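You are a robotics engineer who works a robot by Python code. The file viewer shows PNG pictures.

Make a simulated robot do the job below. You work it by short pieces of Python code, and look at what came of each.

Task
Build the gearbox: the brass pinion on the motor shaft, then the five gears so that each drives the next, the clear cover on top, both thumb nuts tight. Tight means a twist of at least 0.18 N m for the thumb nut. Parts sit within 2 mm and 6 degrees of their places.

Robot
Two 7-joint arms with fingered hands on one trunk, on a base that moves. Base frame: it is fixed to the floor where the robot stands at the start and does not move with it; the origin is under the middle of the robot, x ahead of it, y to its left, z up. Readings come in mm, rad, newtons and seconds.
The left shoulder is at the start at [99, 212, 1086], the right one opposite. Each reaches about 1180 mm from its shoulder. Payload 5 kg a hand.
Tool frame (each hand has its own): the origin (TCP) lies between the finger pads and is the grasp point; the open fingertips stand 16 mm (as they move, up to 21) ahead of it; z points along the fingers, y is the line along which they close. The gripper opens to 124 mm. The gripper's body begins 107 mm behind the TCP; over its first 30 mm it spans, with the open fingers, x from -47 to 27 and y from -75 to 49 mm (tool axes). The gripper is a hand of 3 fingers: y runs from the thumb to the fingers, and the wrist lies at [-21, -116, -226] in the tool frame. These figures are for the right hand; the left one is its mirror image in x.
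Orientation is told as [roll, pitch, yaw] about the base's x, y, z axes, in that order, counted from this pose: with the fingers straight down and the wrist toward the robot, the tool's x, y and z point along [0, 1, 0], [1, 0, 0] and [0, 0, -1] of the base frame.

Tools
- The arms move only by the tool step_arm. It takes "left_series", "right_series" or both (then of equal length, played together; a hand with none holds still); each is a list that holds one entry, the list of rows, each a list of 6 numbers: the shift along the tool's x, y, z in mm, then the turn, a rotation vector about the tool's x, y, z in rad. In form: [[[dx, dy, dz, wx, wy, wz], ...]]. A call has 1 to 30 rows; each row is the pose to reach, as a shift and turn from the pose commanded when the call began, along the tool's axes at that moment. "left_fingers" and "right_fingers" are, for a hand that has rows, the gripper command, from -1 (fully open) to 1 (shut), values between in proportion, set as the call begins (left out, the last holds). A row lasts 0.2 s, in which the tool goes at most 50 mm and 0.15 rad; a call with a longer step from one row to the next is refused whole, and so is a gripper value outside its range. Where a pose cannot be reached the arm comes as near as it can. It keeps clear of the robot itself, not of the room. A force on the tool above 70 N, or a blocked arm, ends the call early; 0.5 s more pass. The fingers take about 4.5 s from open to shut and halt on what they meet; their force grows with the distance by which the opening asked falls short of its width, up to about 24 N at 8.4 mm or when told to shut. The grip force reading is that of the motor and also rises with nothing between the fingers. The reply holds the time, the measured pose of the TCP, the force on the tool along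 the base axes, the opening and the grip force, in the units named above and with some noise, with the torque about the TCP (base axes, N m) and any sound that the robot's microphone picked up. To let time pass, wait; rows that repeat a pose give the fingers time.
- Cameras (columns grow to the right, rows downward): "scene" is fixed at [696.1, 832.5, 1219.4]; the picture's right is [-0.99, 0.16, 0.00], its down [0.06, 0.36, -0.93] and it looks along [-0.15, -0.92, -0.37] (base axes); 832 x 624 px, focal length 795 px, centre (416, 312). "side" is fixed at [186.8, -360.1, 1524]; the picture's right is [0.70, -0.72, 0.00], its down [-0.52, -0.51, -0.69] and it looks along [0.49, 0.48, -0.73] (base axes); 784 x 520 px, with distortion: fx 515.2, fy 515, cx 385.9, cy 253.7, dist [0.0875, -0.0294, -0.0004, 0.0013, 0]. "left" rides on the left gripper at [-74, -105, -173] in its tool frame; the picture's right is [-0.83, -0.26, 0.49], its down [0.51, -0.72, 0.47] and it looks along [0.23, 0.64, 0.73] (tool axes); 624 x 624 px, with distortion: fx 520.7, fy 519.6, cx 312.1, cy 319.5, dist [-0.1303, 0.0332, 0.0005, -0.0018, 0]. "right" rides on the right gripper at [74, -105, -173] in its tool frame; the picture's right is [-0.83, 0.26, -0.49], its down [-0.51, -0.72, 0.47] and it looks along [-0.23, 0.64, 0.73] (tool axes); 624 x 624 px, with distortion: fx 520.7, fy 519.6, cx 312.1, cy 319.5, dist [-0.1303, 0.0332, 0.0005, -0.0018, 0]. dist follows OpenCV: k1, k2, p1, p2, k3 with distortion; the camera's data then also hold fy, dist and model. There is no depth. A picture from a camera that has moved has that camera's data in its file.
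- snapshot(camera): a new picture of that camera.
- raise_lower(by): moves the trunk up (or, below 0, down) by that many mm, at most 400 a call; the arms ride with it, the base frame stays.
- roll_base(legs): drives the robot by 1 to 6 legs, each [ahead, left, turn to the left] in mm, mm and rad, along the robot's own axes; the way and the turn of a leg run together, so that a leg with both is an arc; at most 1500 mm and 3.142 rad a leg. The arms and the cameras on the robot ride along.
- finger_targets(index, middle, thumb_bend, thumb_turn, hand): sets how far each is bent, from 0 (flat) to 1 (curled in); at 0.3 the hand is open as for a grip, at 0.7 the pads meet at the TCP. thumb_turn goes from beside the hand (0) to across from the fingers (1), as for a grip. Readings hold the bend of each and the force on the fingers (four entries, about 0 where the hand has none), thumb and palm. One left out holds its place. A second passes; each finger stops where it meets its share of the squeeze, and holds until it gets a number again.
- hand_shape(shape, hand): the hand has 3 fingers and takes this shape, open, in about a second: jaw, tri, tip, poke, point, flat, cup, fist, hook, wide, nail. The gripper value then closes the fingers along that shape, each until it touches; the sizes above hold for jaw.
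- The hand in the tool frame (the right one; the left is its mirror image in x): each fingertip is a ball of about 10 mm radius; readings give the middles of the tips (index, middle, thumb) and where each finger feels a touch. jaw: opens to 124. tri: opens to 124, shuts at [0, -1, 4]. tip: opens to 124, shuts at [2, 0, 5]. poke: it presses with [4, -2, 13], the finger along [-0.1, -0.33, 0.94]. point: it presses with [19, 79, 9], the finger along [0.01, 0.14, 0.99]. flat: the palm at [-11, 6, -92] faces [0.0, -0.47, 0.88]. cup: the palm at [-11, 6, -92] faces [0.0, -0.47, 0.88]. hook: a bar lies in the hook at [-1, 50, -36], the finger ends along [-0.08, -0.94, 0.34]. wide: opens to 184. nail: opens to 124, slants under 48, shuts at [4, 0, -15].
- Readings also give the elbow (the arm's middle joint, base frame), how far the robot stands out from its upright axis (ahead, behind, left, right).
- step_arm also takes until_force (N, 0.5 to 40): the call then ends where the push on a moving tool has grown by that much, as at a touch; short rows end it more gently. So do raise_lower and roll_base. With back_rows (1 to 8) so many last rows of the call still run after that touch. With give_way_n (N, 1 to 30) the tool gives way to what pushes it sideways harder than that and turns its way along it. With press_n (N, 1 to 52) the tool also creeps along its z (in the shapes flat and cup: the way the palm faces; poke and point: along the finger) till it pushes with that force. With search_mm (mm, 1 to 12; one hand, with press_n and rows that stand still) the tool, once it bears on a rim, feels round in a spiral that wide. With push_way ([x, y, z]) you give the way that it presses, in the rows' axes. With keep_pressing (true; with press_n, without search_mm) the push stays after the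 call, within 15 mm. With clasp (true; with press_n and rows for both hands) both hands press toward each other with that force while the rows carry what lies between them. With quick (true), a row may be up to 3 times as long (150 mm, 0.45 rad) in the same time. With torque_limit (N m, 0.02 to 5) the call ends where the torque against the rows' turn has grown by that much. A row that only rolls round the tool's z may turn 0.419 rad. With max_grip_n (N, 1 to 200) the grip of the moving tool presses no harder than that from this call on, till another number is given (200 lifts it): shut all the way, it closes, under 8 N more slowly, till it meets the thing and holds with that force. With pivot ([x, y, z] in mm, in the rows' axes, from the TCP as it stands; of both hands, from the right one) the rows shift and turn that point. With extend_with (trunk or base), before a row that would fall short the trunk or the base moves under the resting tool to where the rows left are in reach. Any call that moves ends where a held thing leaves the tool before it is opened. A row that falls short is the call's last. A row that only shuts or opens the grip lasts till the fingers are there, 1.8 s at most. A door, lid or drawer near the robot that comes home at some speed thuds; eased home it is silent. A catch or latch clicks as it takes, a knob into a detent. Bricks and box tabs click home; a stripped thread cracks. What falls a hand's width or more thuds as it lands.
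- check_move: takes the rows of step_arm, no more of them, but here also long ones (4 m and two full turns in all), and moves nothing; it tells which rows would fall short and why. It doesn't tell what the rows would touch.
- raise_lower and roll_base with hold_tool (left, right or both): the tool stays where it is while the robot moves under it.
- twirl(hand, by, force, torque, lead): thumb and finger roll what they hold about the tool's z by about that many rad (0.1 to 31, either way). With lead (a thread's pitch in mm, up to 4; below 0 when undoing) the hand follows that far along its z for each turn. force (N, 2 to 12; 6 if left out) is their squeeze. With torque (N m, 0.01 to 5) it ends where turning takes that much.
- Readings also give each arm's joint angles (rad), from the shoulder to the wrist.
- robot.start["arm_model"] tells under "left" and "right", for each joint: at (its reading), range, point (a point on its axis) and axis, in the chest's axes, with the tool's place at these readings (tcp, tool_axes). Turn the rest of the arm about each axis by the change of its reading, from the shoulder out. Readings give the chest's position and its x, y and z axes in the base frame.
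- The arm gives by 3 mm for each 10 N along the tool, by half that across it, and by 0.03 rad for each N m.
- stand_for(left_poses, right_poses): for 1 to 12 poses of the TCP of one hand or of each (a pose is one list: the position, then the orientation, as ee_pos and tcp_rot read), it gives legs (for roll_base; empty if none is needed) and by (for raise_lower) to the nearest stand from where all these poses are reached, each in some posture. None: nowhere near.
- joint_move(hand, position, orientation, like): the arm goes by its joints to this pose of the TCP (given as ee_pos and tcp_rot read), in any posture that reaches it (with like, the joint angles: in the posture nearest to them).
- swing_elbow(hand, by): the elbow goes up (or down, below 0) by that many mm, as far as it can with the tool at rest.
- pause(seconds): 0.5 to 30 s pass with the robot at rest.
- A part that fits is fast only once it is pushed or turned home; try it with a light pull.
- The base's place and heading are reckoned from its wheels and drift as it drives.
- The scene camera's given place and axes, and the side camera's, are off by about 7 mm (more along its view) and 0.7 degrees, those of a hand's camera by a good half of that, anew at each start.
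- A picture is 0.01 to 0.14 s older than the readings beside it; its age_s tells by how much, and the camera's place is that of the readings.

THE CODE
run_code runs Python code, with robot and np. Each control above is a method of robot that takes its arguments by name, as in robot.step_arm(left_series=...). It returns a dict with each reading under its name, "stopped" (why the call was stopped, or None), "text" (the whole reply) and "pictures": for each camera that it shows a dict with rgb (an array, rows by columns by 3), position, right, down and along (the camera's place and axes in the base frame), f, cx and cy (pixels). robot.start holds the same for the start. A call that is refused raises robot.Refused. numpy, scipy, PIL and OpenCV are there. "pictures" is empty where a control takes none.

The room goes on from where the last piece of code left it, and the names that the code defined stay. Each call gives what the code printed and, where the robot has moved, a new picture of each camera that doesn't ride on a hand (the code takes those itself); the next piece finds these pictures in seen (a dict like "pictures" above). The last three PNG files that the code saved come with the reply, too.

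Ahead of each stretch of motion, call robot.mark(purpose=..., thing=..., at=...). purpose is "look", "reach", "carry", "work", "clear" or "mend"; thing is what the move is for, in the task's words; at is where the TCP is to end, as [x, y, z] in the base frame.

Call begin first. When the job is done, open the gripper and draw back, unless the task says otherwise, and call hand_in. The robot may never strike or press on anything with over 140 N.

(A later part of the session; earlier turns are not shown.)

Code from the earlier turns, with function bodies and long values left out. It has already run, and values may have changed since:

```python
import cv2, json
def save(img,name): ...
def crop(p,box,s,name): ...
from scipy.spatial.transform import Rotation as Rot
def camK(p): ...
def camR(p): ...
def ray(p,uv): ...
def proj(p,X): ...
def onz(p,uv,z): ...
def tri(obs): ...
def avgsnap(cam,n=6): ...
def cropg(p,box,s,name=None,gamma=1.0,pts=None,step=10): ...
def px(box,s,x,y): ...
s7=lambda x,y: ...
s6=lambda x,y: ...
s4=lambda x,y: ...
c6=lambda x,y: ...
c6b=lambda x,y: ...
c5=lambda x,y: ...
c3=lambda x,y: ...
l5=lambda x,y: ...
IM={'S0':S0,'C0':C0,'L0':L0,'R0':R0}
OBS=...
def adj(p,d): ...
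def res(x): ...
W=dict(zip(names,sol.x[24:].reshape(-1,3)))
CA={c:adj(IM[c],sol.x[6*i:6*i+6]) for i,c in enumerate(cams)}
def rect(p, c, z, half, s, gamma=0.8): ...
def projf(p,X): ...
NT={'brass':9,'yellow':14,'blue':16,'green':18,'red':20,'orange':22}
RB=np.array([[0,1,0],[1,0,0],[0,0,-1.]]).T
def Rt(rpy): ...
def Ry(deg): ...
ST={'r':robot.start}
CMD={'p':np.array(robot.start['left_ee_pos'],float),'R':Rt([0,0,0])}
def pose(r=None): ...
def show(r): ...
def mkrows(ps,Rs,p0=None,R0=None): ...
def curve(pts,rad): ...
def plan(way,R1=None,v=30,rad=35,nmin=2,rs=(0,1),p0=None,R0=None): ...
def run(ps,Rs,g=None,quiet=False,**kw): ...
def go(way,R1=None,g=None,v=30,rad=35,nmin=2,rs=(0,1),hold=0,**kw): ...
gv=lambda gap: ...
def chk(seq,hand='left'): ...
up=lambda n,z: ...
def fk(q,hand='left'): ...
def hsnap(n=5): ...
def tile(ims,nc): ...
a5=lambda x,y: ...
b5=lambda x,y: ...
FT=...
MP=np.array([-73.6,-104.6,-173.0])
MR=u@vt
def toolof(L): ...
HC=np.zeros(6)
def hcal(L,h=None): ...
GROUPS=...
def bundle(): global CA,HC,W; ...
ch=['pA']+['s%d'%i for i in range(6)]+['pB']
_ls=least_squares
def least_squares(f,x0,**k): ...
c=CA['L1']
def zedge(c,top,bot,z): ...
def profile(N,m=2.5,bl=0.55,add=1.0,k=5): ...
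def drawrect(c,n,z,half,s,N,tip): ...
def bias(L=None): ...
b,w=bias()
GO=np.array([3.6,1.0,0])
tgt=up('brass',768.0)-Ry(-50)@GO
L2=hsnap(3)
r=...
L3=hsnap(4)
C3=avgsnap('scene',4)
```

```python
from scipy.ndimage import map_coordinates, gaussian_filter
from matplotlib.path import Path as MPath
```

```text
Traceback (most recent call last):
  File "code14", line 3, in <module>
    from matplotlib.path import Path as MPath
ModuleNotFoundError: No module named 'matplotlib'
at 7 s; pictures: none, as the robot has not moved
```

```python
from scipy.ndimage import map_coordinates, gaussian_filter
HUE={'brass':(10,38),'yellow':(15,38),'blue':(104,125),'green':(55,85),'red':(170,187),'orange':(5,22)}
def cmask(p,n,smin=70):
    h=cv2.cvtColor(p['rgb'],cv2.COLOR_RGB2HSV).astype(int); a,b=HUE[n]
    return ((((h[...,0]-a)%180)<=(b-a))&(h[...,1]>(smin if n!='blue' else smin+30)))
def dens(P,step=0.8):
    Q=np.roll(P,-1,0); out=[];nr=[]
    for a,b in zip(P,Q):
        l=np.linalg.norm(b-a); k=max(1,int(round(l/step))); d=(b-a)/l
        for t in (np.arange(k)+.5)/k: out.append(a+(b-a)*t); nr.append([d[1],-d[0]])
    return np.array(out),np.array(nr)
def r2(a): return np.array([[np.cos(a),-np.sin(a)],[np.sin(a),np.cos(a)]])
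# gear state g=[x,y,z(top),rx,ry,phase pinion,phase wheel]
def gX(g,P,z,ph): return np.c_[P@r2(ph).T,np.full(len(P),z)]@Rot.from_rotvec([g[3],g[4],0]).as_matrix().T+g[:3]
circ=lambda r,n=24:np.c_[r*np.cos(np.arange(n)*2*np.pi/n),r*np.sin(np.arange(n)*2*np.pi/n)]
PROF={N:profile(N,m=2.485,add=0.97) for N in [9,14,16,18,20,22]}
def solid(c,g,P,z0,z1,ph,sh,ss=3):
    m=np.zeros((sh[0]*ss,sh[1]*ss),np.uint8)
    A=((projf(c,gX(g,P,z0,ph))+.5)*ss-.5)*16; B=((projf(c,gX(g,P,z1,ph))+.5)*ss-.5)*16
    cv2.fillPoly(m,[A.astype(np.int32)],1,shift=4)
    for i in range(len(P)): cv2.fillConvexPoly(m,np.array([A[i-1],A[i],B[i],B[i-1]]).astype(np.int32),1,shift=4)
    return m
def gsamples(c,n,g):
    sh=c['rgb'].shape[:2]; H=16 if n=='brass' else 10
    parts=[(PROF[9],0,5,None),(circ(3.0)[::-1],0,5,None)]
    mp=solid(c,g,PROF[9],0,-H,g[5],sh); parts.append((PROF[9],-H,5,mp)) if n=='brass' else None
    if n!='brass':
        mw=solid(c,g,PROF[NT[n]],-11,-18,g[6],sh); parts+=[(PROF[NT[n]],-11,6,cv2.dilate(mp,np.ones((7,7)))),(PROF[NT[n]],-18,6,mp|mw)]
    cm=cmask(c,n); out=[]
    for j,(P,z,k,occ) in enumerate(parts):
        Q,Nn=dens(P,0.8 if j!=1 else .4); uv=projf(c,gX(g,Q,z,g[k])); T=projf(c,gX(g,Q+0.05*Nn@r2(np.pi/2).T,z,g[k]))-uv; O=projf(c,gX(g,Q+0.05*Nn,z,g[k]))-uv
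        nn=np.c_[T[:,1],-T[:,0]]; nn/=np.linalg.norm(nn,axis=1)[:,None]; nn*=np.sign((nn*O).sum(1))[:,None]
        ok=(uv[:,0]>5)&(uv[:,1]>5)&(uv[:,0]<sh[1]-6)&(uv[:,1]<sh[0]-6)
        at=lambda m,p:map_coordinates(m,[p[:,1],p[:,0]],order=0)
        ok&=at(cm.astype(np.uint8),uv-1.5*nn)>0
        if occ is not None: ok&=at(occ,(uv+1.0*nn+.5)*3-.5)==0
        if 'excl' in c: ok&=at(c['excl'],uv)==0
        out.append((Q[ok],z,k,uv[ok],nn[ok],j))
    return out
def gfit(cs,n,g,free=(0,1,5,6),rng=(3,2,2,1.5,1.2,1.2),pri=None,verbose=True):
    g=np.array(g,float); free=[f for f in free if not(n=='brass' and f==6)]; g00=g.copy()
    for R_ in rng:
        data=[]
        for c in cs:
            im=c['rgb'].astype(float); ts=np.arange(-R_-.5,R_+.51,.25)
            for Q,z,k,uv,nn,j in gsamples(c,n,g):
                if len(Q)==0: continue
                S=uv[:,None]+nn[:,None]*ts[None,:,None]
                I=np.stack([map_coordinates(im[...,ch_],[S[...,1],S[...,0]],order=1) for ch_ in range(3)],-1)
                G=np.linalg.norm(I[:,4:]-I[:,:-4],axis=2); tt=ts[2:-2]; i=G.argmax(1); gm=G.max(1)
                Gw=np.maximum(G-0.7*gm[:,None],0)*(np.abs(tt[None]-tt[i][:,None])<=1); d=(Gw*tt).sum(1)/(Gw.sum(1)+1e-9)
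                ok=(gm>7)&(i>0)&(i<len(tt)-1)
                data.append((c,Q[ok],z,k,(uv+nn*d[:,None])[ok],nn[ok],np.minimum(gm[ok]/25,1)))
        def res(x):
            h=g.copy(); h[free]=x
            r=[((projf(c,gX(h,Q,z,h[k]))-uv)*nn).sum(1)*w for c,Q,z,k,uv,nn,w in data if len(Q)]
            r.append(((h-g00)/np.array(pri or [50,50,5,.5,.5,5,5]))[free])
            return np.concatenate(r)
        s=_ls(res,g[free],loss='cauchy',f_scale=0.5,x_scale='jac'); g[free]=s.x
    if verbose: print(n,'pos',g[:3].round(2),'tilt',np.degrees(g[3:5]).round(1),'ph',(np.degrees(g[5])%40).round(1),(np.degrees(g[6])%(360/NT[n])).round(1),'n',len(s.fun),'med',np.median(np.abs(s.fun)).round(2))
    return g
def gdraw(c,n,g,half=None,size=600,extra=None,gamma=0.8):
    u,v=projf(c,g[:3]-[0,0,9])[0]; d=np.linalg.norm(g[:3]-c['position']); half=half or int(((NT[n]+2)*1.25+16)*c['f']/d); s=max(1,int(round(size/2/half)))
    box=(max(0,int(u)-half),max(0,int(v)-half),int(u)+half,int(v)+half); im=cropg(c,box,s,None,gamma,pts=None if extra is None else projf(c,np.array(extra)),step=20)
    for Q,z,k,uv,nn,j in gsamples(c,n,g):
        for p in uv: cv2.circle(im,(int((p[0]-box[0]+.5)*s),int((p[1]-box[1]+.5)*s)),1,(255,255,255),-1)
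    return im
def fixed(cam,n=4):
    q=dict(CA['C0' if cam=='scene' else 'S0']); q['rgb']=avgsnap(cam,n)['rgb']; return q
def intool(c,g):
    ax=Rot.from_rotvec([g[3],g[4],0]).as_matrix()[:,2]
    return c['Rt'].T@(g[:3]-c['t']),c['Rt'].T@ax
G={}
g=np.r_[W['brass'],0,0,np.radians(28.5),0]
g1=gfit([CA['L1']],'brass',g); g2=gfit([hcal(L2)],'brass',g); g12=gfit([CA['L1'],hcal(L2)],'brass',g,free=(0,1,2,3,4,5))
c3_=hcal(L3); p=onz(c3_,px((230,320),4,974-760,517),767); d=onz(c3_,px((230,320),4,975-760,394),767)-p
g3=gfit([c3_],'brass',np.r_[p,0,0,np.arctan2(d[1],d[0]),0]); print(intool(c3_,g3))
cs3=dict(CA['C0']); cs3['rgb']=C3['rgb']
g3=gfit([c3_,cs3],'brass',g3,free=(0,1,2,3,4,5)); print(intool(c3_,g3))
r=robot.pause(seconds=1); ST['r']=r; show(r)
c4=hcal(hsnap()); s4_=fixed('scene')
g4=gfit([c4,s4_],'brass',g3,free=(0,1,2,3,4,5)); print(intool(c4,g4))
save(tile([gdraw(hcal(L2),'brass',g2),gdraw(c4,'brass',g4),gdraw(s4_,'brass',g4)],3),'a.png')
```

```text
brass pos [554.8  206.05 766.95] tilt [0. 0.] ph 28.0 0.0 n 255 med 0.12
brass pos [555.72 205.03 766.95] tilt [0. 0.] ph 28.0 0.0 n 262 med 0.13
brass pos [552.71 206.21 771.05] tilt [-2.5  1.1] ph 26.3 0.0 n 376 med 0.33
brass pos [557.89 209.61 767.  ] tilt [0. 0.] ph 14.7 0.0 n 137 med 0.17
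(array([ 8.42586538, -0.86923461,  1.83554628]), array([-4.63114737e-04, -3.15582069e-03, -9.99994913e-01]))
brass pos [557.87 209.64 767.  ] tilt [0.9 1.1] ph 15.1 0.0 n 284 med 0.21
(array([ 8.42776281, -0.90441949,  1.83958298]), array([ 0.00364466,  0.02056456, -0.99978188]))
t 7.9 stop None pos [551.0, 203.2, 768.3] rot [  0.06   0.23 -49.79] F [1.7, -0.4, 0.2] T [-0.01, -0.01, -0.01] gap 13.3 grip 10.9 ff [1.5, 6.6, 0.0, 0.0, 7.3, 0.1] tips [[-8.0, 7.5, 3.3], [16.3, 17.5, 5.1], [-0.8, -17.5, 3.2]]
brass pos [558.13 207.91 764.34] tilt [0.1 2.3] ph 27.9 0.0 n 235 med 0.17
(array([7.39560443, 0.52176003, 4.41052004]), array([ 0.03001602,  0.02428463, -0.99925437]))
at 8 s; pictures: scene, side, a.png
```

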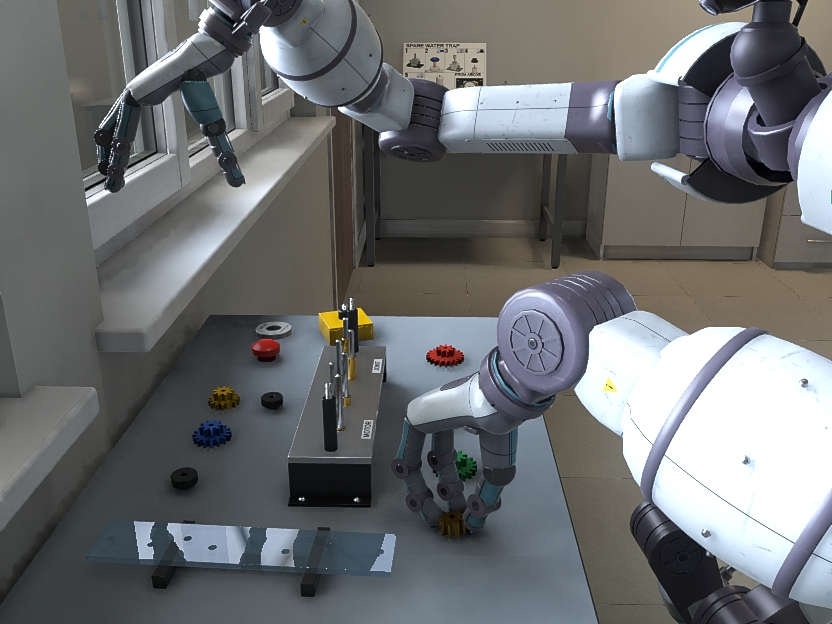

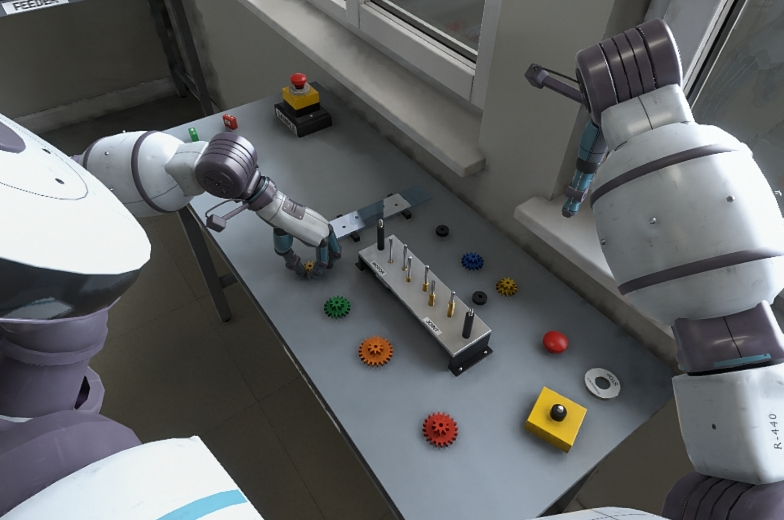

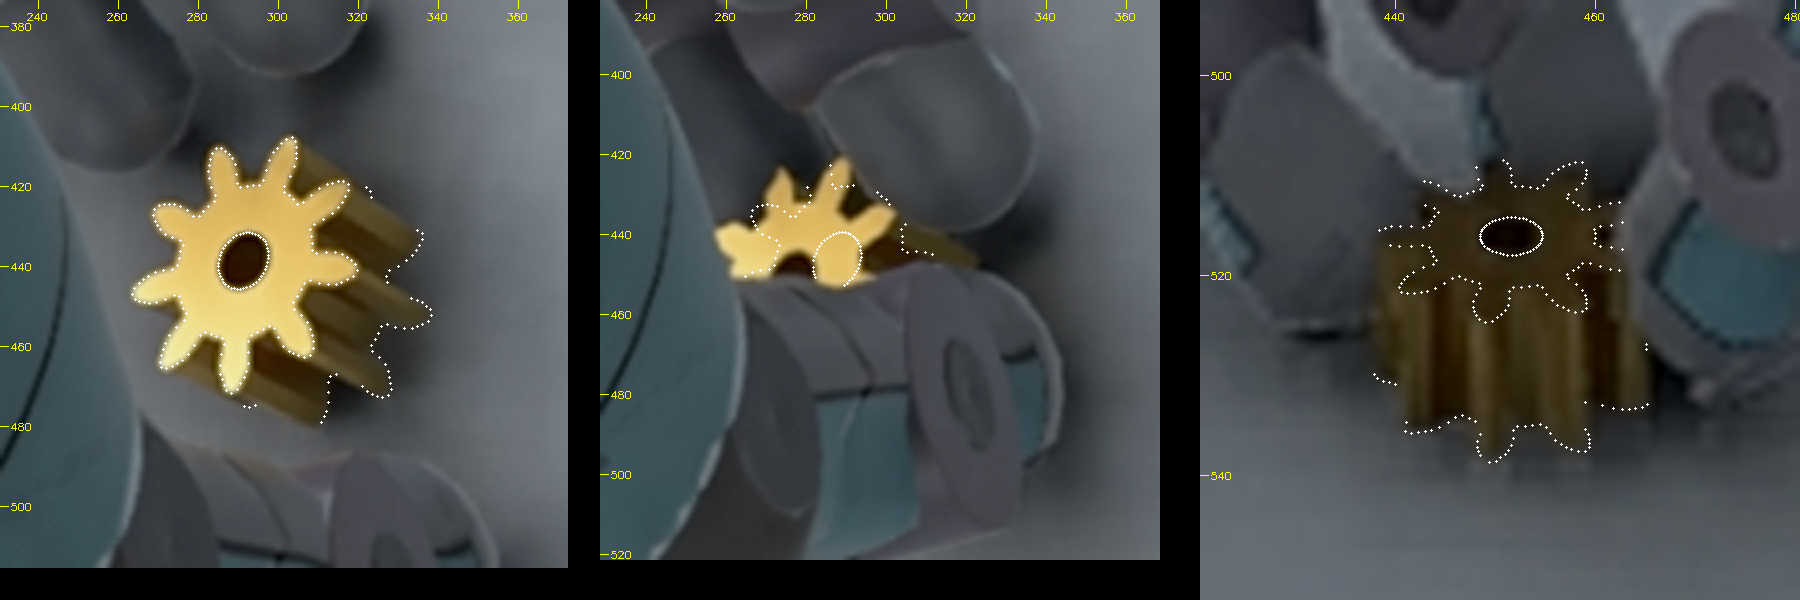

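```python
def gsearch(cs,n,g,dxy=(0,),free=(0,1,5,6)):
    # coarse search over phases and offsets by edge strength
    g=np.array(g,float); ims=[]
    for c in cs:
        im=gaussian_filter(c['rgb'].astype(float),(0.6,0.6,0)); ims.append((np.gradient(im,axis=1),np.gradient(im,axis=0),cv2.dilate(cmask(c,n).astype(np.uint8),np.ones((3,3)))))
    def sc(h,P,z,ph):
        Q,Nn=P; s=0
        for c,(gx,gy,cm) in zip(cs,ims):
            uv=projf(c,gX(h,Q,z,ph)); T=projf(c,gX(h,Q+0.05*Nn@r2(np.pi/2).T,z,ph))-uv; T/=np.linalg.norm(T,axis=1)[:,None]
            i=np.clip(uv[:,1].round().astype(int),0,cm.shape[0]-1); j=np.clip(uv[:,0].round().astype(int),0,cm.shape[1]-1)
            s+=(np.minimum(np.linalg.norm(gx[i,j]*T[:,1:]-gy[i,j]*T[:,:1],axis=1),25)*cm[i,j]).sum()
        return s
    D9=dens(PROF[9]); DN=dens(PROF[NT[n]]); DH=dens(circ(3.0),.3); best=(-1,None)
    for dx in dxy:
        for dy in dxy:
            h=g.copy(); h[:2]+=[dx,dy]; s=sc(h,DH,0,0)
            a=np.radians(np.arange(0,40,2.5)); v=[sc(h,D9,0,x) for x in a]; h[5]=a[np.argmax(v)]; s+=max(v)
            if n!='brass': a=np.arange(14)/14*2*np.pi/NT[n]; v=[sc(h,DN,-11,x) for x in a]; h[6]=a[np.argmax(v)]; s+=max(v)
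            if s>best[0]: best=(s,h)
    return gfit(cs,n,best[1],free=free,rng=(2,1.5,1.2,1.2))
g4=gsearch([c4],'brass',np.r_[559.5,211.5,767,0,0,0,0],dxy=np.arange(-2,2.1,.5)); print(intool(c4,g4))
g4s=gsearch([s4_],'brass',g4,dxy=np.arange(-1,1.1,.5))
IM['L2']=L2; c2=hcal(L2)
for n in ['green','orange','brass']:
    for k,c in [('L1',CA['L1']),('L2',c2),('C0',CA['C0'])]:
        uv=projf(c,W[n])[0]
        if k[0]=='L' and not(10<uv[0]<614 and 10<uv[1]<614): continue
        g=gsearch([c],n,np.r_[W[n],0,0,0,0],dxy=np.arange(-2,2.1,1)); print(k,OBS[n].get(k),projf(c,g[:3])); OBS[n][k]=tuple(projf(c,g[:3])[0])
        if k=='L1': G[n]=g
cropg(c2,(150,0,624,330),3,'a.png',0.9,pts=projf(c2,np.array(list(W.values()))),step=20)
```

```text
brass pos [560.65 211.28 767.  ] tilt [0. 0.] ph 25.7 0.0 n 94 med 0.21
(array([11.5043952 , -0.43319181,  1.75169092]), array([-2.57688372e-04, -3.14156525e-03, -9.99995032e-01]))
brass pos [559.11 211.48 767.  ] tilt [0. 0.] ph 29.5 0.0 n 186 med 0.15
green pos [534.46 107.48 769.25] tilt [0. 0.] ph 24.2 4.2 n 626 med 0.21
L1 (458.0, 316.6) [[458.08195798 316.46012936]]
green pos [535.5  106.06 769.25] tilt [0. 0.] ph 24.4 4.3 n 487 med 0.31
L2 None [[400.42316027 233.99462849]]
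green pos [534.55 107.24 769.25] tilt [0. 0.] ph 24.0 4.1 n 498 med 0.22
C0 (454.4, 454.8) [[454.35658159 454.85639045]]
orange pos [517.47  -9.66 769.25] tilt [0. 0.] ph 20.4 2.3 n 722 med 0.26
L1 (523.0833333333334, 157.08333333333334) [[523.04692361 156.77869836]]
orange pos [518.61 -11.62 769.25] tilt [0. 0.] ph 21.1 2.5 n 655 med 0.31
L2 None [[486.12830017  53.2784137 ]]
orange pos [517.65  -9.91 769.25] tilt [0. 0.] ph 20.5 2.4 n 554 med 0.28
C0 (448.2, 403.4) [[448.25799642 403.4222437 ]]
brass pos [554.8  206.05 766.95] tilt [0. 0.] ph 28.0 0.0 n 255 med 0.12
L1 (377.6, 480.6) [[377.46416463 480.75185387]]
brass pos [555.72 205.03 766.95] tilt [0. 0.] ph 28.0 0.0 n 262 med 0.13
L2 None [[291.37250705 438.74821361]]
brass pos [555.02 206.02 766.95] tilt [0. 0.] ph 28.0 0.0 n 242 med 0.16
C0 (454.4, 512.2) [[454.48205109 512.38290827]]
at 8 s; pictures: a.png
```

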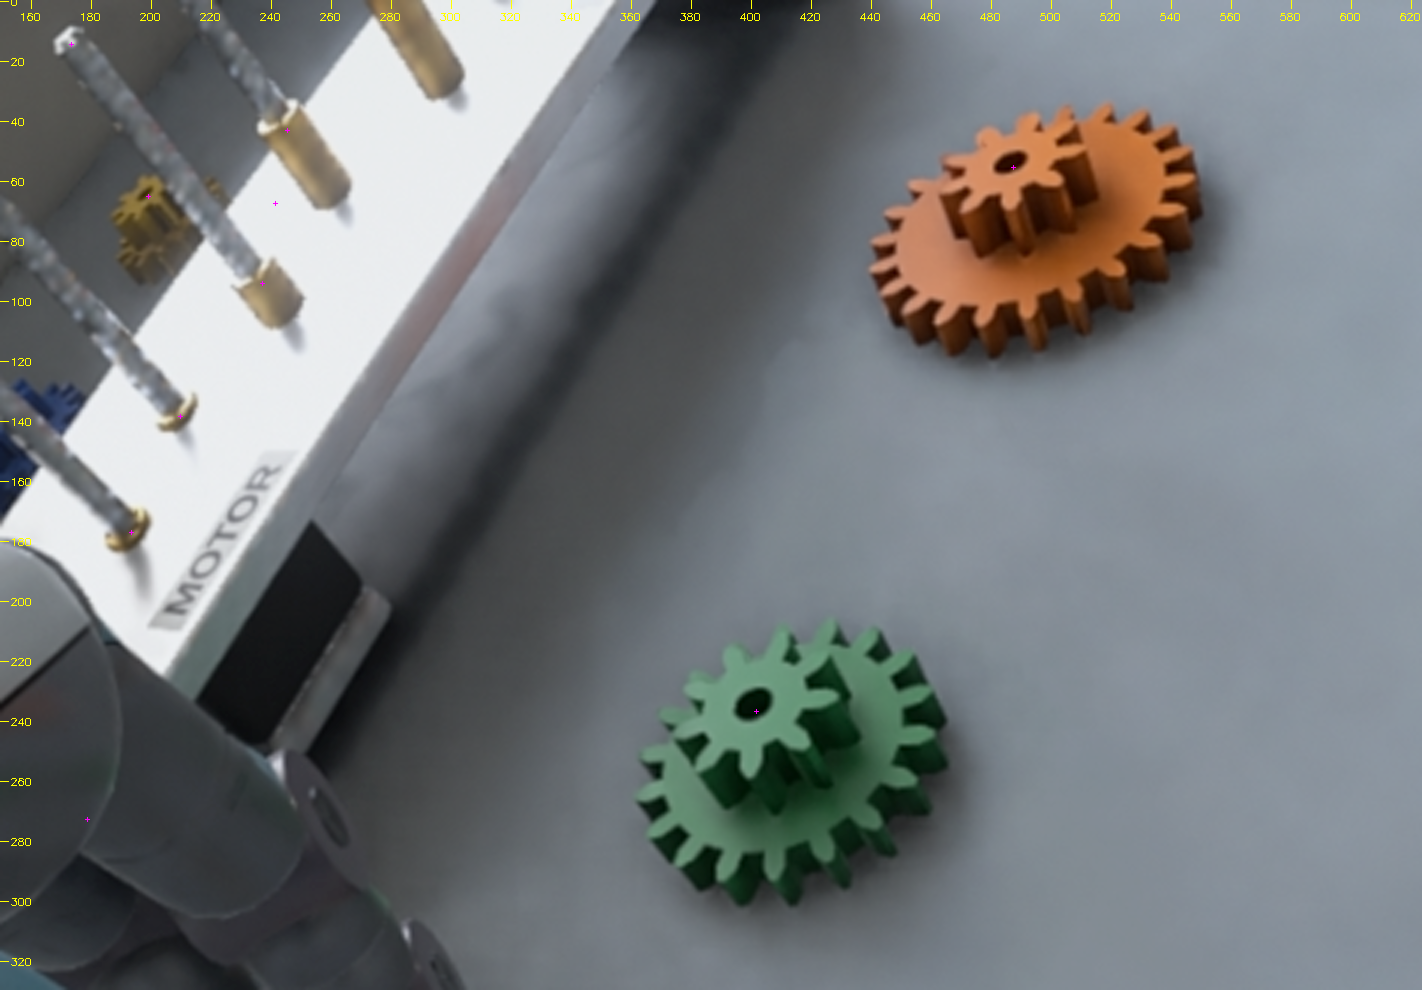

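```python
for c in [c2,c3_,c4]:
    print(c['t'].round(2),np.degrees(Rot.from_matrix(c['Rt']@RB.T).as_euler('xyz')).round(3))
    g=gfit([c],'green',G['green']+[1,-1.4,0,0,0,0,0]); print(projf(c,g[:3]))
a3=lambda x,y:px((150,0),3,x,y)
for n,uv in {'s2':a3(67,39),'b0':a3(127,528),'b1':a3(177,411),'b2':a3(254,276),'b3':a3(280,118)}.items(): OBS[n]['L2']=uv
p4=lambda x,y:px((230,320),4,x,y)
FT+=[('L2',L2,0,p4(285,204)),('L2',L2,1,p4(111,301)),('L2',L2,2,p4(393,782))]
bundle()
for n in ['s0','s1','s2','s5','brass','green','blue']: print(n,W[n].round(2))
```

```text
[552.29 203.71 768.41] [-3.4000e-02  1.8700e-01 -4.9784e+01]
green pos [535.5  106.06 769.25] tilt [0. 0.] ph 24.4 4.3 n 487 med 0.31
[[400.42314865 233.99449084]]
[552.02 203.51 768.84] [-2.7000e-02  1.8100e-01 -4.9787e+01]
green pos [535.59 106.07 769.25] tilt [0. 0.] ph 24.3 4.4 n 500 med 0.28
[[399.92845263 234.95528208]]
[552.15 203.52 768.75] [-1.5000e-02  1.8000e-01 -4.9789e+01]
green pos [535.6  106.11 769.25] tilt [0. 0.] ph 24.2 4.5 n 487 med 0.28
[[400.04983954 234.87665446]]
S0 rms 0.29 [('s0', array([ 0.5, -1.1]))]
C0 rms 0.19 []
L0 rms 0.14 []
R0 rms 0.01 []
L1 rms 0.28 [('b3', array([-0.3, -1.3]))]
L2 rms 0.27 []
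tip L1 0 [-0.4  1.6]
tip L1 1 [1.1 1.6]
tip L0 0 [ 2.  -0.6]
tip C0 0 [-0.2  1.8]
tip C0 2 [-1.3 -2.4]
tip L2 0 [-1. -3.]
HC [-3.3174  2.7422  3.21   -0.0049  0.0061  0.0062] [0.5816 0.4884 0.5951 0.0015 0.0014 0.0027]
{'S0': [-2.303, 1.207, -4.245, -0.005, 0.005, -0.002], 'C0': [-0.315, 0.606, 2.43, -0.007, 0.004, -0.001], 'L0': [-0.021, -0.022, 0.014, -0.0, -0.0, 0.0], 'R0': [1.062, 0.159, 0.15, 0.0, -0.002, 0.0], 'L1': [0.042, -0.129, 0.078, -0.001, -0.001, -0.0], 'L2': [-0.015, 0.098, -0.114, 0.001, 0.001, -0.0]}
sd s0 [0.69 0.48 0.51]
s0 [655.28  85.97 864.17]
s1 [660.52  55.35 864.17]
s2 [644.8   31.45 864.18]
s5 [636.25 -71.77 864.19]
brass [554.92 205.53 767.62]
green [534.55 107.38 770.15]
blue [798.32  -1.44 770.15]
at 8 s; pictures: none, as the robot has not moved
```

```python
def bundle(ls=(.25,.001),quiet=False,ftw=1.2):
    global HC,W,CA
    names=list(OBS); cams=list(IM); nc=len(cams)
    def cs_(x): return {c:adj(hcal(IM[c],x[:6]) if c[0]=='L' else IM[c],x[6+6*i:12+6*i]) for i,c in enumerate(cams)}
    TT=[(c,toolof(L)[0]+toolof(L)[1]@L['tips'][k],uv,L) for c,L,k,uv in FT]
    def res(x,v=False):
        r=list(x[:3]/3)+list(x[3:6]/0.006); cs=cs_(x)
        for i,c in enumerate(cams):
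            a,b={'S':(4.5,.008),'C':(4.5,.008),'R':(3,.006),'L':ls}[c[0]]
            r+=list(x[6+6*i:9+6*i]/a)+list(x[9+6*i:12+6*i]/b)
        D=dict(zip(names,x[6+6*nc:].reshape(-1,3)))
        for c in cams:
            ns=[n for n in names if c in OBS[n]]
            if not ns: continue
            e=projf(cs[c],np.array([D[n] for n in ns]))-np.array([OBS[n][c] for n in ns]); r+=list(e.ravel()/0.4)
            if v: print(c,'rms',np.sqrt((e**2).mean()).round(2),[(n,k.round(1).tolist()) for n,k in zip(ns,e) if np.linalg.norm(k)>1])
        hc={c:hcal(IM[c],x[:6]) for c in set(t[0] for t in TT) if c[0]=='L'}
        for c,X,uv,L in TT:
            e=projf(hc.get(c,cs[c]),X)[0]-uv; r+=list(e/ftw)
        for g in GROUPS:
            z=np.array([D[n][2] for n in g]); r+=list((z-z.mean())/0.05)
        for i in range(6): r+=list((D['b%d'%i]-D['s%d'%i])[:2]/0.05)
        return np.array(r)
    X0=[W[n] if n in W else tri([(IM[c],uv) for c,uv in OBS[n].items()])[0] for n in names]
    sol=_ls(res,np.r_[HC,np.zeros(6*nc),np.ravel(X0)],x_scale='jac',max_nfev=15); res(sol.x,not quiet)
    HC=sol.x[:6].copy(); W.update(dict(zip(names,sol.x[6+6*nc:].reshape(-1,3)))); CA=cs_(sol.x)
    print('cost',round(sol.cost,1),'HC',HC.round(4),'s0',W['s0'].round(2),'green',W['green'].round(2))
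    if not quiet: print({c:np.r_[k[:3].round(2),(k[3:]*1000).round(1)].tolist() for c,k in zip(cams,sol.x[6:6+6*nc].reshape(-1,6))})
def fromread(L):
    q=dict(L); q['position']=L['tcp']+L['R']@MP; M=MR@L['R'].T; q['right'],q['down'],q['along']=M; return q
IMs=dict(IM); FTs=list(FT)
for k in ['L0','L1','L2']: IM[k]=fromread(IMs[k])
FT=[(c,fromread(L),k,uv) for c,L,k,uv in FTs]
bundle((.1,.0003))
IM=IMs; FT=FTs
bundle((.1,.0003))
bundle((.5,.002))
```

```text
S0 rms 0.3 [('s0', [0.5, -1.1])]
C0 rms 0.18 []
L0 rms 0.14 []
R0 rms 0.01 []
L1 rms 0.28 [('b3', [-0.2, -1.2])]
L2 rms 0.31 []
cost 61.0 HC [-3.0927  3.0089  2.9403 -0.0041  0.0045  0.0059] s0 [655.41  85.1  863.61] green [534.35 106.38 769.12]
{'S0': [-3.71, 2.08, -2.13, -7.9, 5.3, -3.6], 'C0': [-1.46, 1.17, 4.02, -5.2, 2.8, -0.4], 'L0': [-0.01, 0.03, -0.01, 0.1, 0.0, 0.1], 'R0': [1.33, -0.55, 0.19, -0.9, -2.3, -0.1], 'L1': [-0.1, -0.16, 0.06, -0.4, 0.0, -0.5], 'L2': [0.11, 0.13, -0.04, 0.3, -0.0, 0.3]}
S0 rms 0.29 [('s0', [0.5, -1.0])]
C0 rms 0.2 []
L0 rms 0.14 []
R0 rms 0.01 []
L1 rms 0.3 [('b3', [-0.4, -1.2])]
L2 rms 0.32 []
cost 65.7 HC [-2.9774  2.6508  3.5703 -0.0057  0.0061  0.008 ] s0 [654.69  86.25 864.43] green [534.29 107.84 770.68]
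{'S0': [-2.81, 3.19, -5.57, -4.4, 5.0, -4.1], 'C0': [0.41, -0.44, 2.54, -6.2, 3.8, -3.3], 'L0': [-0.02, -0.0, -0.01, -0.0, 0.1, 0.0], 'R0': [0.48, 0.45, 0.07, 0.8, -0.8, 0.1], 'L1': [0.07, -0.12, 0.15, -0.5, -0.4, -0.1], 'L2': [-0.04, 0.12, -0.14, 0.4, 0.3, 0.1]}
S0 rms 0.29 [('s0', [0.6, -1.1])]
C0 rms 0.17 []
L0 rms 0.14 []
R0 rms 0.01 []
L1 rms 0.25 [('b3', [-0.2, -1.0])]
L2 rms 0.27 []
cost 50.3 HC [-3.5283e+00  2.8996e+00  2.4233e+00 -2.8000e-03  5.3000e-03  5.5000e-03] s0 [655.81  85.47 863.85] green [534.65 106.9  769.53]
{'S0': [-2.3, -0.37, -2.97, -4.8, 5.8, -1.7], 'C0': [-0.25, 1.76, 2.91, -6.5, 4.4, -0.8], 'L0': [0.01, 0.08, 0.13, 0.3, -1.2, 1.0], 'R0': [1.37, -0.22, 0.2, -0.4, -2.4, -0.1], 'L1': [0.12, -0.18, -0.01, -0.7, -1.5, -0.8], 'L2': [-0.07, 0.18, -0.12, 2.1, 1.3, -0.7]}
at 8 s; pictures: none, as the robot has not moved
```

```python
robot.mark(purpose='mend',thing='brass pinion',at=[559.,210.,768.])
r=run([CMD['p']],[CMD['R']],g=gv(38))
c5=hcal(hsnap()); s5_=fixed('scene')
g5=gsearch([c5],'brass',np.r_[560,211.5,767.5,0,0,0,0],dxy=np.arange(-2,2.1,1)); print(intool(c5,g5))
g5s=gsearch([s5_],'brass',g5,dxy=np.arange(-1,1.1,.5))
save(tile([gdraw(c5,'brass',g5),gdraw(s5_,'brass',g5s)],2),'a.png')
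```

```text
t 9.5 stop None pos [551.0, 203.3, 768.0] rot [  0.06   0.23 -49.79] F [0.1, -0.9, 0.4] T [0.01, 0.01, -0.01] gap 38.0 grip 0.1 ff [0.0, 0.0, 0.0, 0.1, 0.1, 0.0] tips [[-8.3, 28.1, 4.6], [15.8, 28.4, 5.2], [-0.7, -29.8, 4.2]]
brass pos [559.91 212.04 767.5 ] tilt [0. 0.] ph 23.9 0.0 n 206 med 0.13
(array([11.33290058, -1.41942269,  1.09414194]), array([-5.90395287e-04, -3.45787198e-03, -9.99993847e-01]))
brass pos [559.7  212.86 767.5 ] tilt [0. 0.] ph 24.1 0.0 n 244 med 0.15
at 10 s; pictures: scene, side, a.png
```

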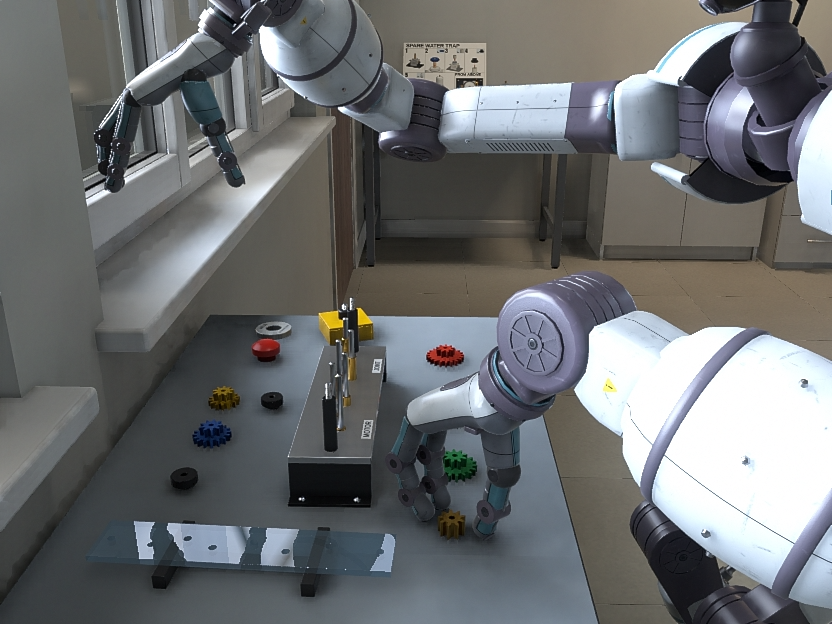

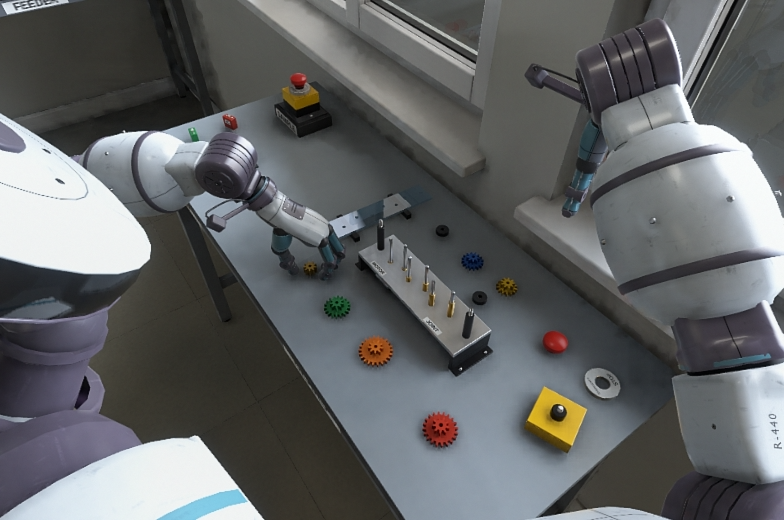

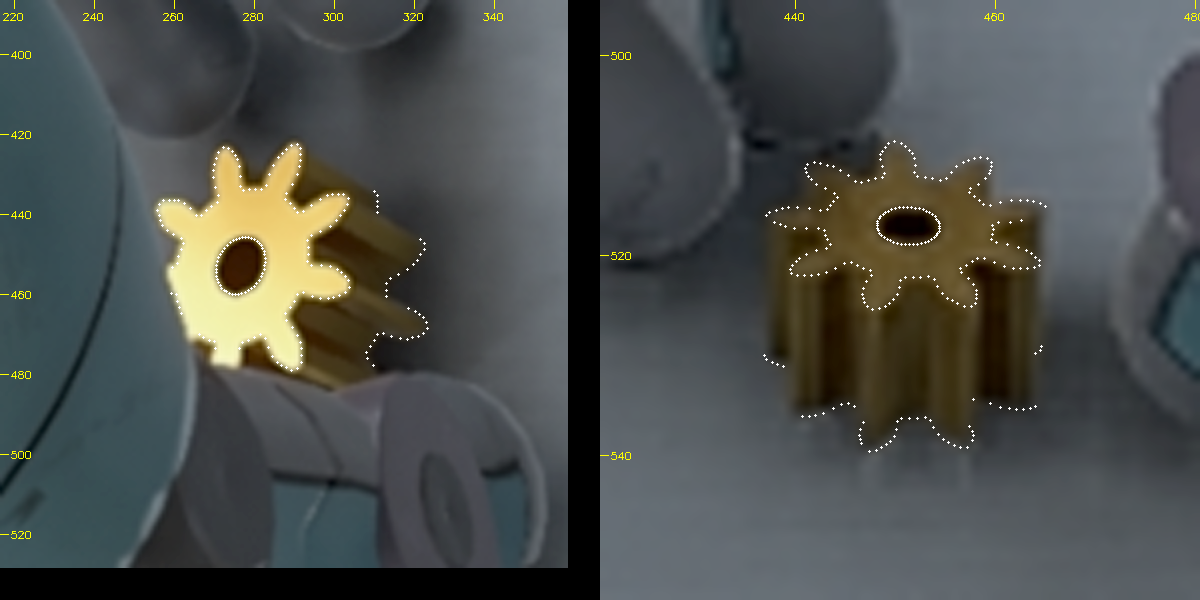

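```python
GO=np.array([1.3,1.5,0]); yaw=-43
b,w=bias(); tgt=np.r_[g5[:2],768.2]-Ry(yaw)@GO
r=go([tgt-b],Ry(yaw),nmin=3,quiet=True)
r=run([CMD['p']]*4,[CMD['R']]*4,g=1,max_grip_n=8); print(r.get('left_touch'))
c6=hcal(hsnap()); s6_=fixed('scene')
g6=gsearch([c6],'brass',g5,dxy=np.arange(-3,3.1,1)); print(intool(c6,g6))
g6s=gsearch([s6_],'brass',g6,dxy=np.arange(-1,1.1,.5))
save(tile([gdraw(c6,'brass',g6),gdraw(s6_,'brass',g6s)],2),'a.png')
```

```text
t 12.4 stop None pos [557.3, 211.3, 768.2] rot [ -0.06   0.17 -43.2 ] F [0.9, -0.4, -0.3] T [-0.01, 0.02, 0.03] gap 16.7 grip 5.5 ff [3.6, 2.5, 0.0, 0.0, 4.3, 0.0] tips [[-8.1, 14.0, 5.4], [16.2, 18.3, 3.7], [-0.1, -20.8, 3.3]]
[[-3.3, 9.4, 4.7], [10.7, 11.6, 4.1], [0.2, -12.0, 2.9]]
brass pos [558.4  215.18 767.5 ] tilt [0. 0.] ph 18.1 0.0 n 54 med 0.36
(array([ 3.97791857, -0.96448302,  0.5035808 ]), array([ 4.40319711e-04, -3.19854284e-03, -9.99994788e-01]))
brass pos [561.17 216.53 767.5 ] tilt [0. 0.] ph 11.5 0.0 n 224 med 0.14
at 12 s; pictures: scene, side, a.png
```

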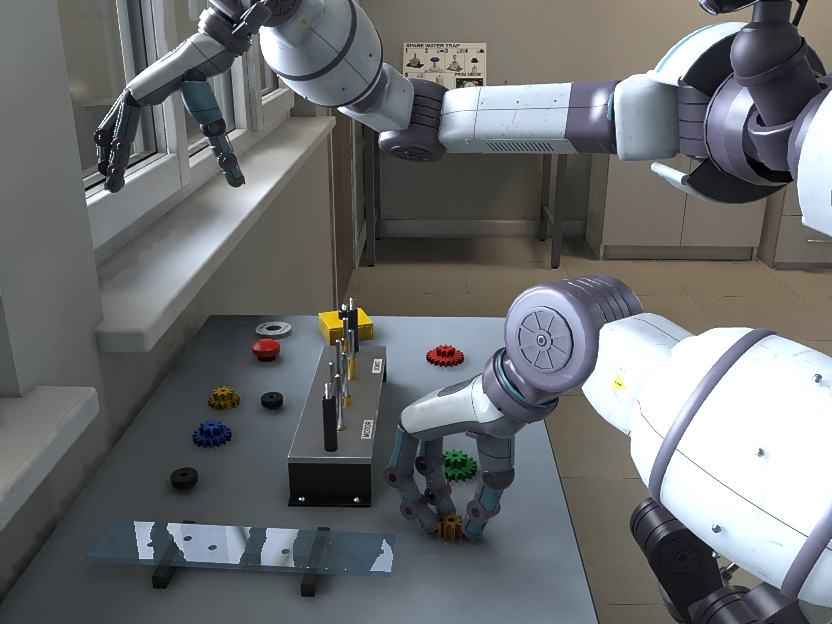

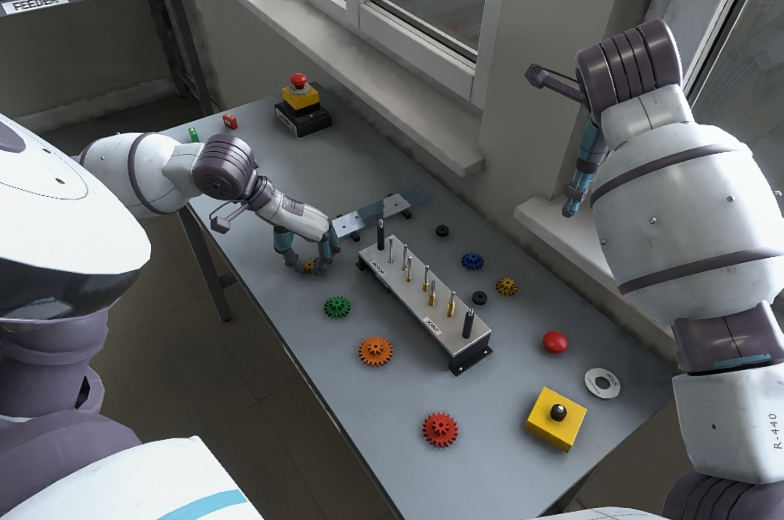

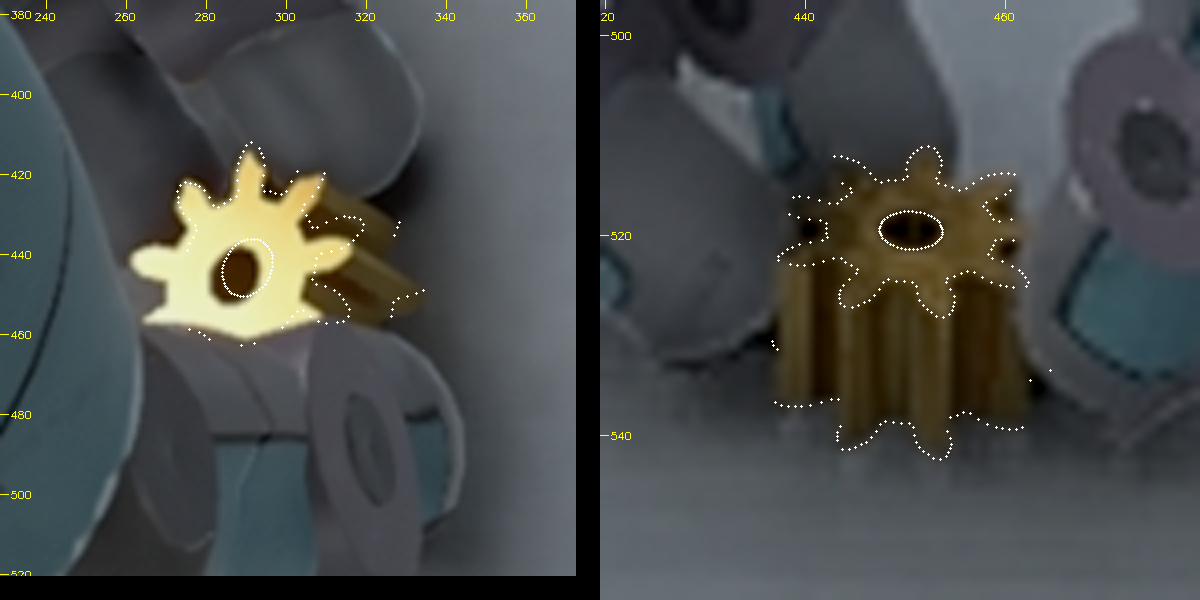

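```python
r=run([CMD['p']]*4,[CMD['R']]*4,g=gv(14.5),max_grip_n=14); print(r.get('left_touch'),r['left_bend'])
def cmask(p,n,smin=70):
    h=cv2.cvtColor(p['rgb'],cv2.COLOR_RGB2HSV).astype(int); a,b=HUE[n]
    return ((((h[...,0]-a)%180)<=(b-a))&((h[...,1]>(smin if n!='blue' else smin+30))|((h[...,2]>235)&(h[...,1]>40))))
c6=hcal(hsnap()); s6_=fixed('scene')
g6=gsearch([c6],'brass',g6s,dxy=np.arange(-3,3.1,.75)); print(intool(c6,g6))
g6s=gsearch([s6_],'brass',g6,dxy=np.arange(-1,1.1,.5))
save(tile([gdraw(c6,'brass',g6),gdraw(s6_,'brass',g6s)],2),'a.png')
```

```text
t 13.8 stop None pos [557.3, 211.4, 768.3] rot [ -0.06   0.17 -43.2 ] F [-1.0, -0.2, -0.5] T [0.02, 0.01, 0.03] gap 16.8 grip 5.6 ff [2.9, 2.5, 0.0, 0.0, 3.7, 0.0] tips [[-9.1, 13.9, 5.4], [15.1, 17.5, 4.9], [-0.1, -20.8, 3.3]]
[[-2.7, 9.4, 4.8], [8.9, 13.1, 4.0], [1.5, -12.1, 2.6]] [0.68, 0.65, 0.63, 1.0]
brass pos [559.35 216.34 767.5 ] tilt [0. 0.] ph 10.7 0.0 n 122 med 0.17
(array([ 5.37427532, -0.99049102,  0.6093194 ]), array([ 4.57086797e-04, -3.16249936e-03, -9.99994895e-01]))
brass pos [561.02 216.24 767.5 ] tilt [0. 0.] ph 11.4 0.0 n 215 med 0.16
at 14 s; pictures: scene, side, a.png
```

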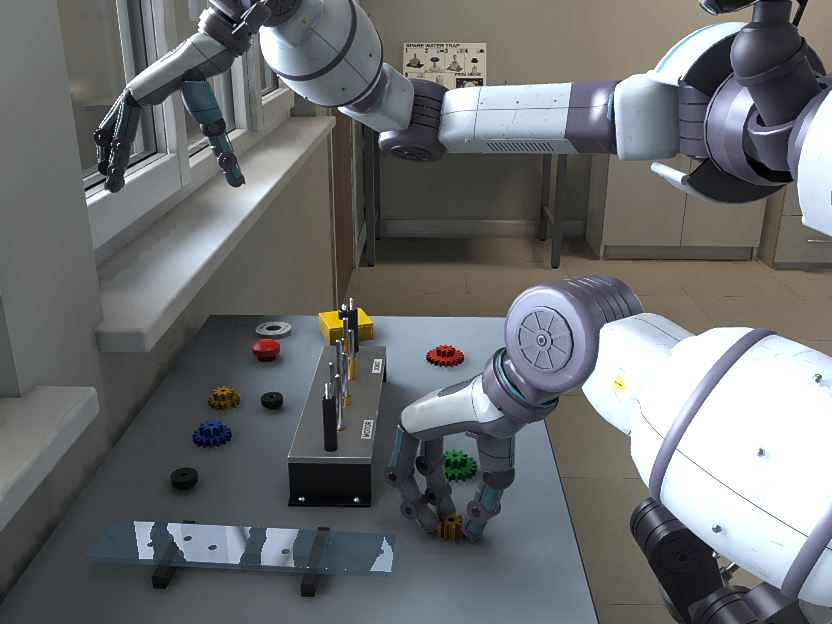

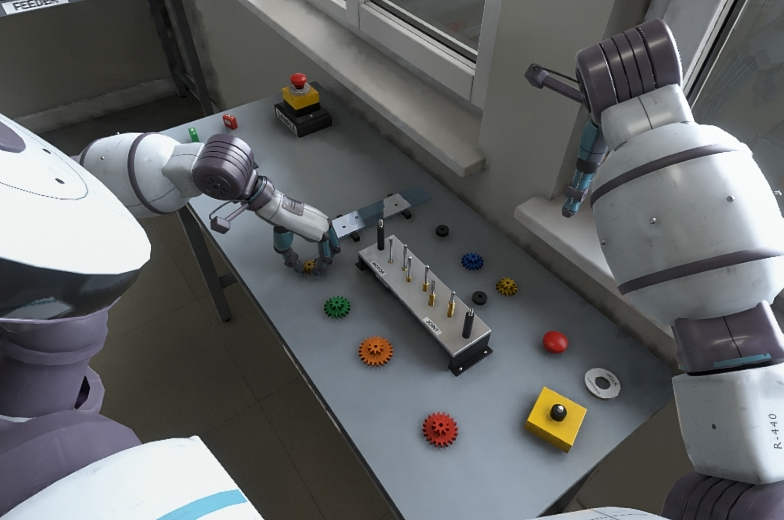

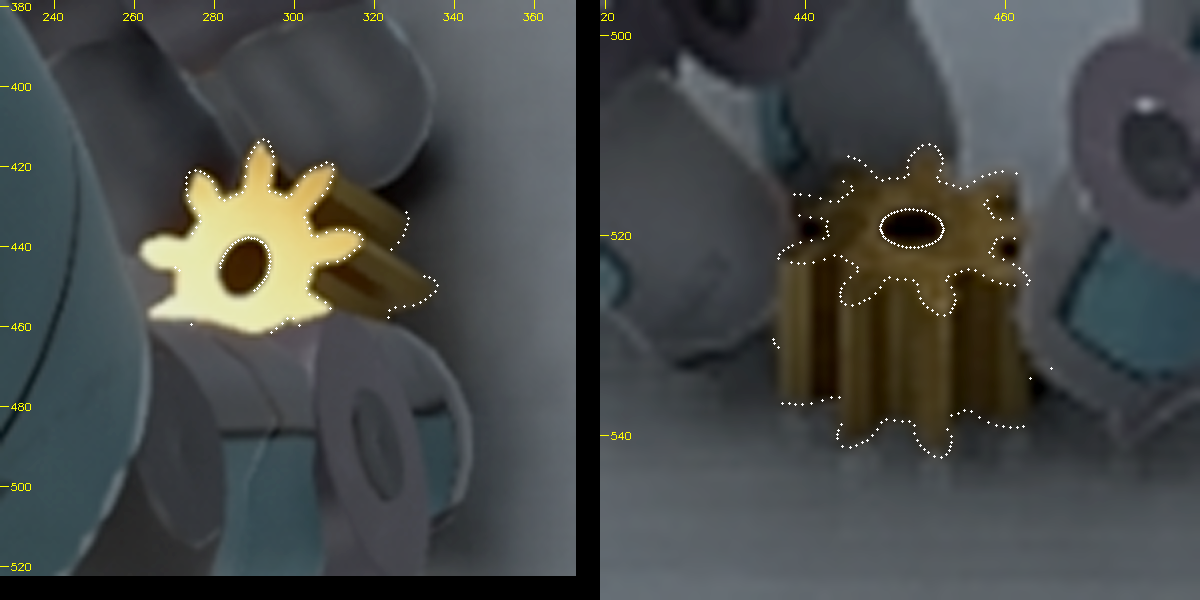

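```python
off=np.array([5.4,-1.0,0.6]); yaw=3
tgt=up('s0',886.5)-Ry(yaw)@off
b=pose()[0]-CMD['p']; print(b)
way=[CMD['p']+[0,0,60],np.r_[(CMD['p'][:2]*.6+tgt[:2]*.4),908],np.r_[tgt[:2],912],tgt]
ps,Rs=plan(way,Ry(yaw),v=30,rad=30,rs=(.3,.9))
t=robot.check_move(left_series=[mkrows(ps,Rs)])['text']; print(len(ps),t)
if t.startswith('every'):
    robot.mark(purpose='carry',thing='brass pinion',at=[float(x) for x in np.r_[tgt[:2],818]])
    r=run(ps,Rs)
    L7=hsnap(); c7=hcal(L7); s7_=fixed('scene'); d7=fixed('side')
    cropg(c7,(150,0,624,624),2,'a.png',0.9,pts=projf(c7,np.array(list(W.values()))),step=20)
    cropg(s7_,(280,290,400,450),6,'b.png',0.8,pts=projf(s7_,np.array(list(W.values()))))
```

```text
[ 0.19555617 -0.26422843  0.30355   ]
16 every row is in reach
left fingertips at the last pose, as now bent (base frame): [[672.0, 72.0, 882.0], [675.0, 96.0, 882.0], [636.0, 79.0, 884.0]]
t 17.5 stop None pos [658.3, 81.3, 886.4] rot [-0.06  0.17  3.04] F [-0.2, 1.0, -0.9] T [-0.01, 0.02, 0.0] gap 16.5 grip 5.5 ff [3.5, 2.6, 0.1, 0.1, 3.9, 0.0] tips [[-9.1, 13.9, 5.4], [16.2, 16.6, 3.9], [-0.6, -20.4, 2.8]]
at 18 s; pictures: scene, side, a.png, b.png
```

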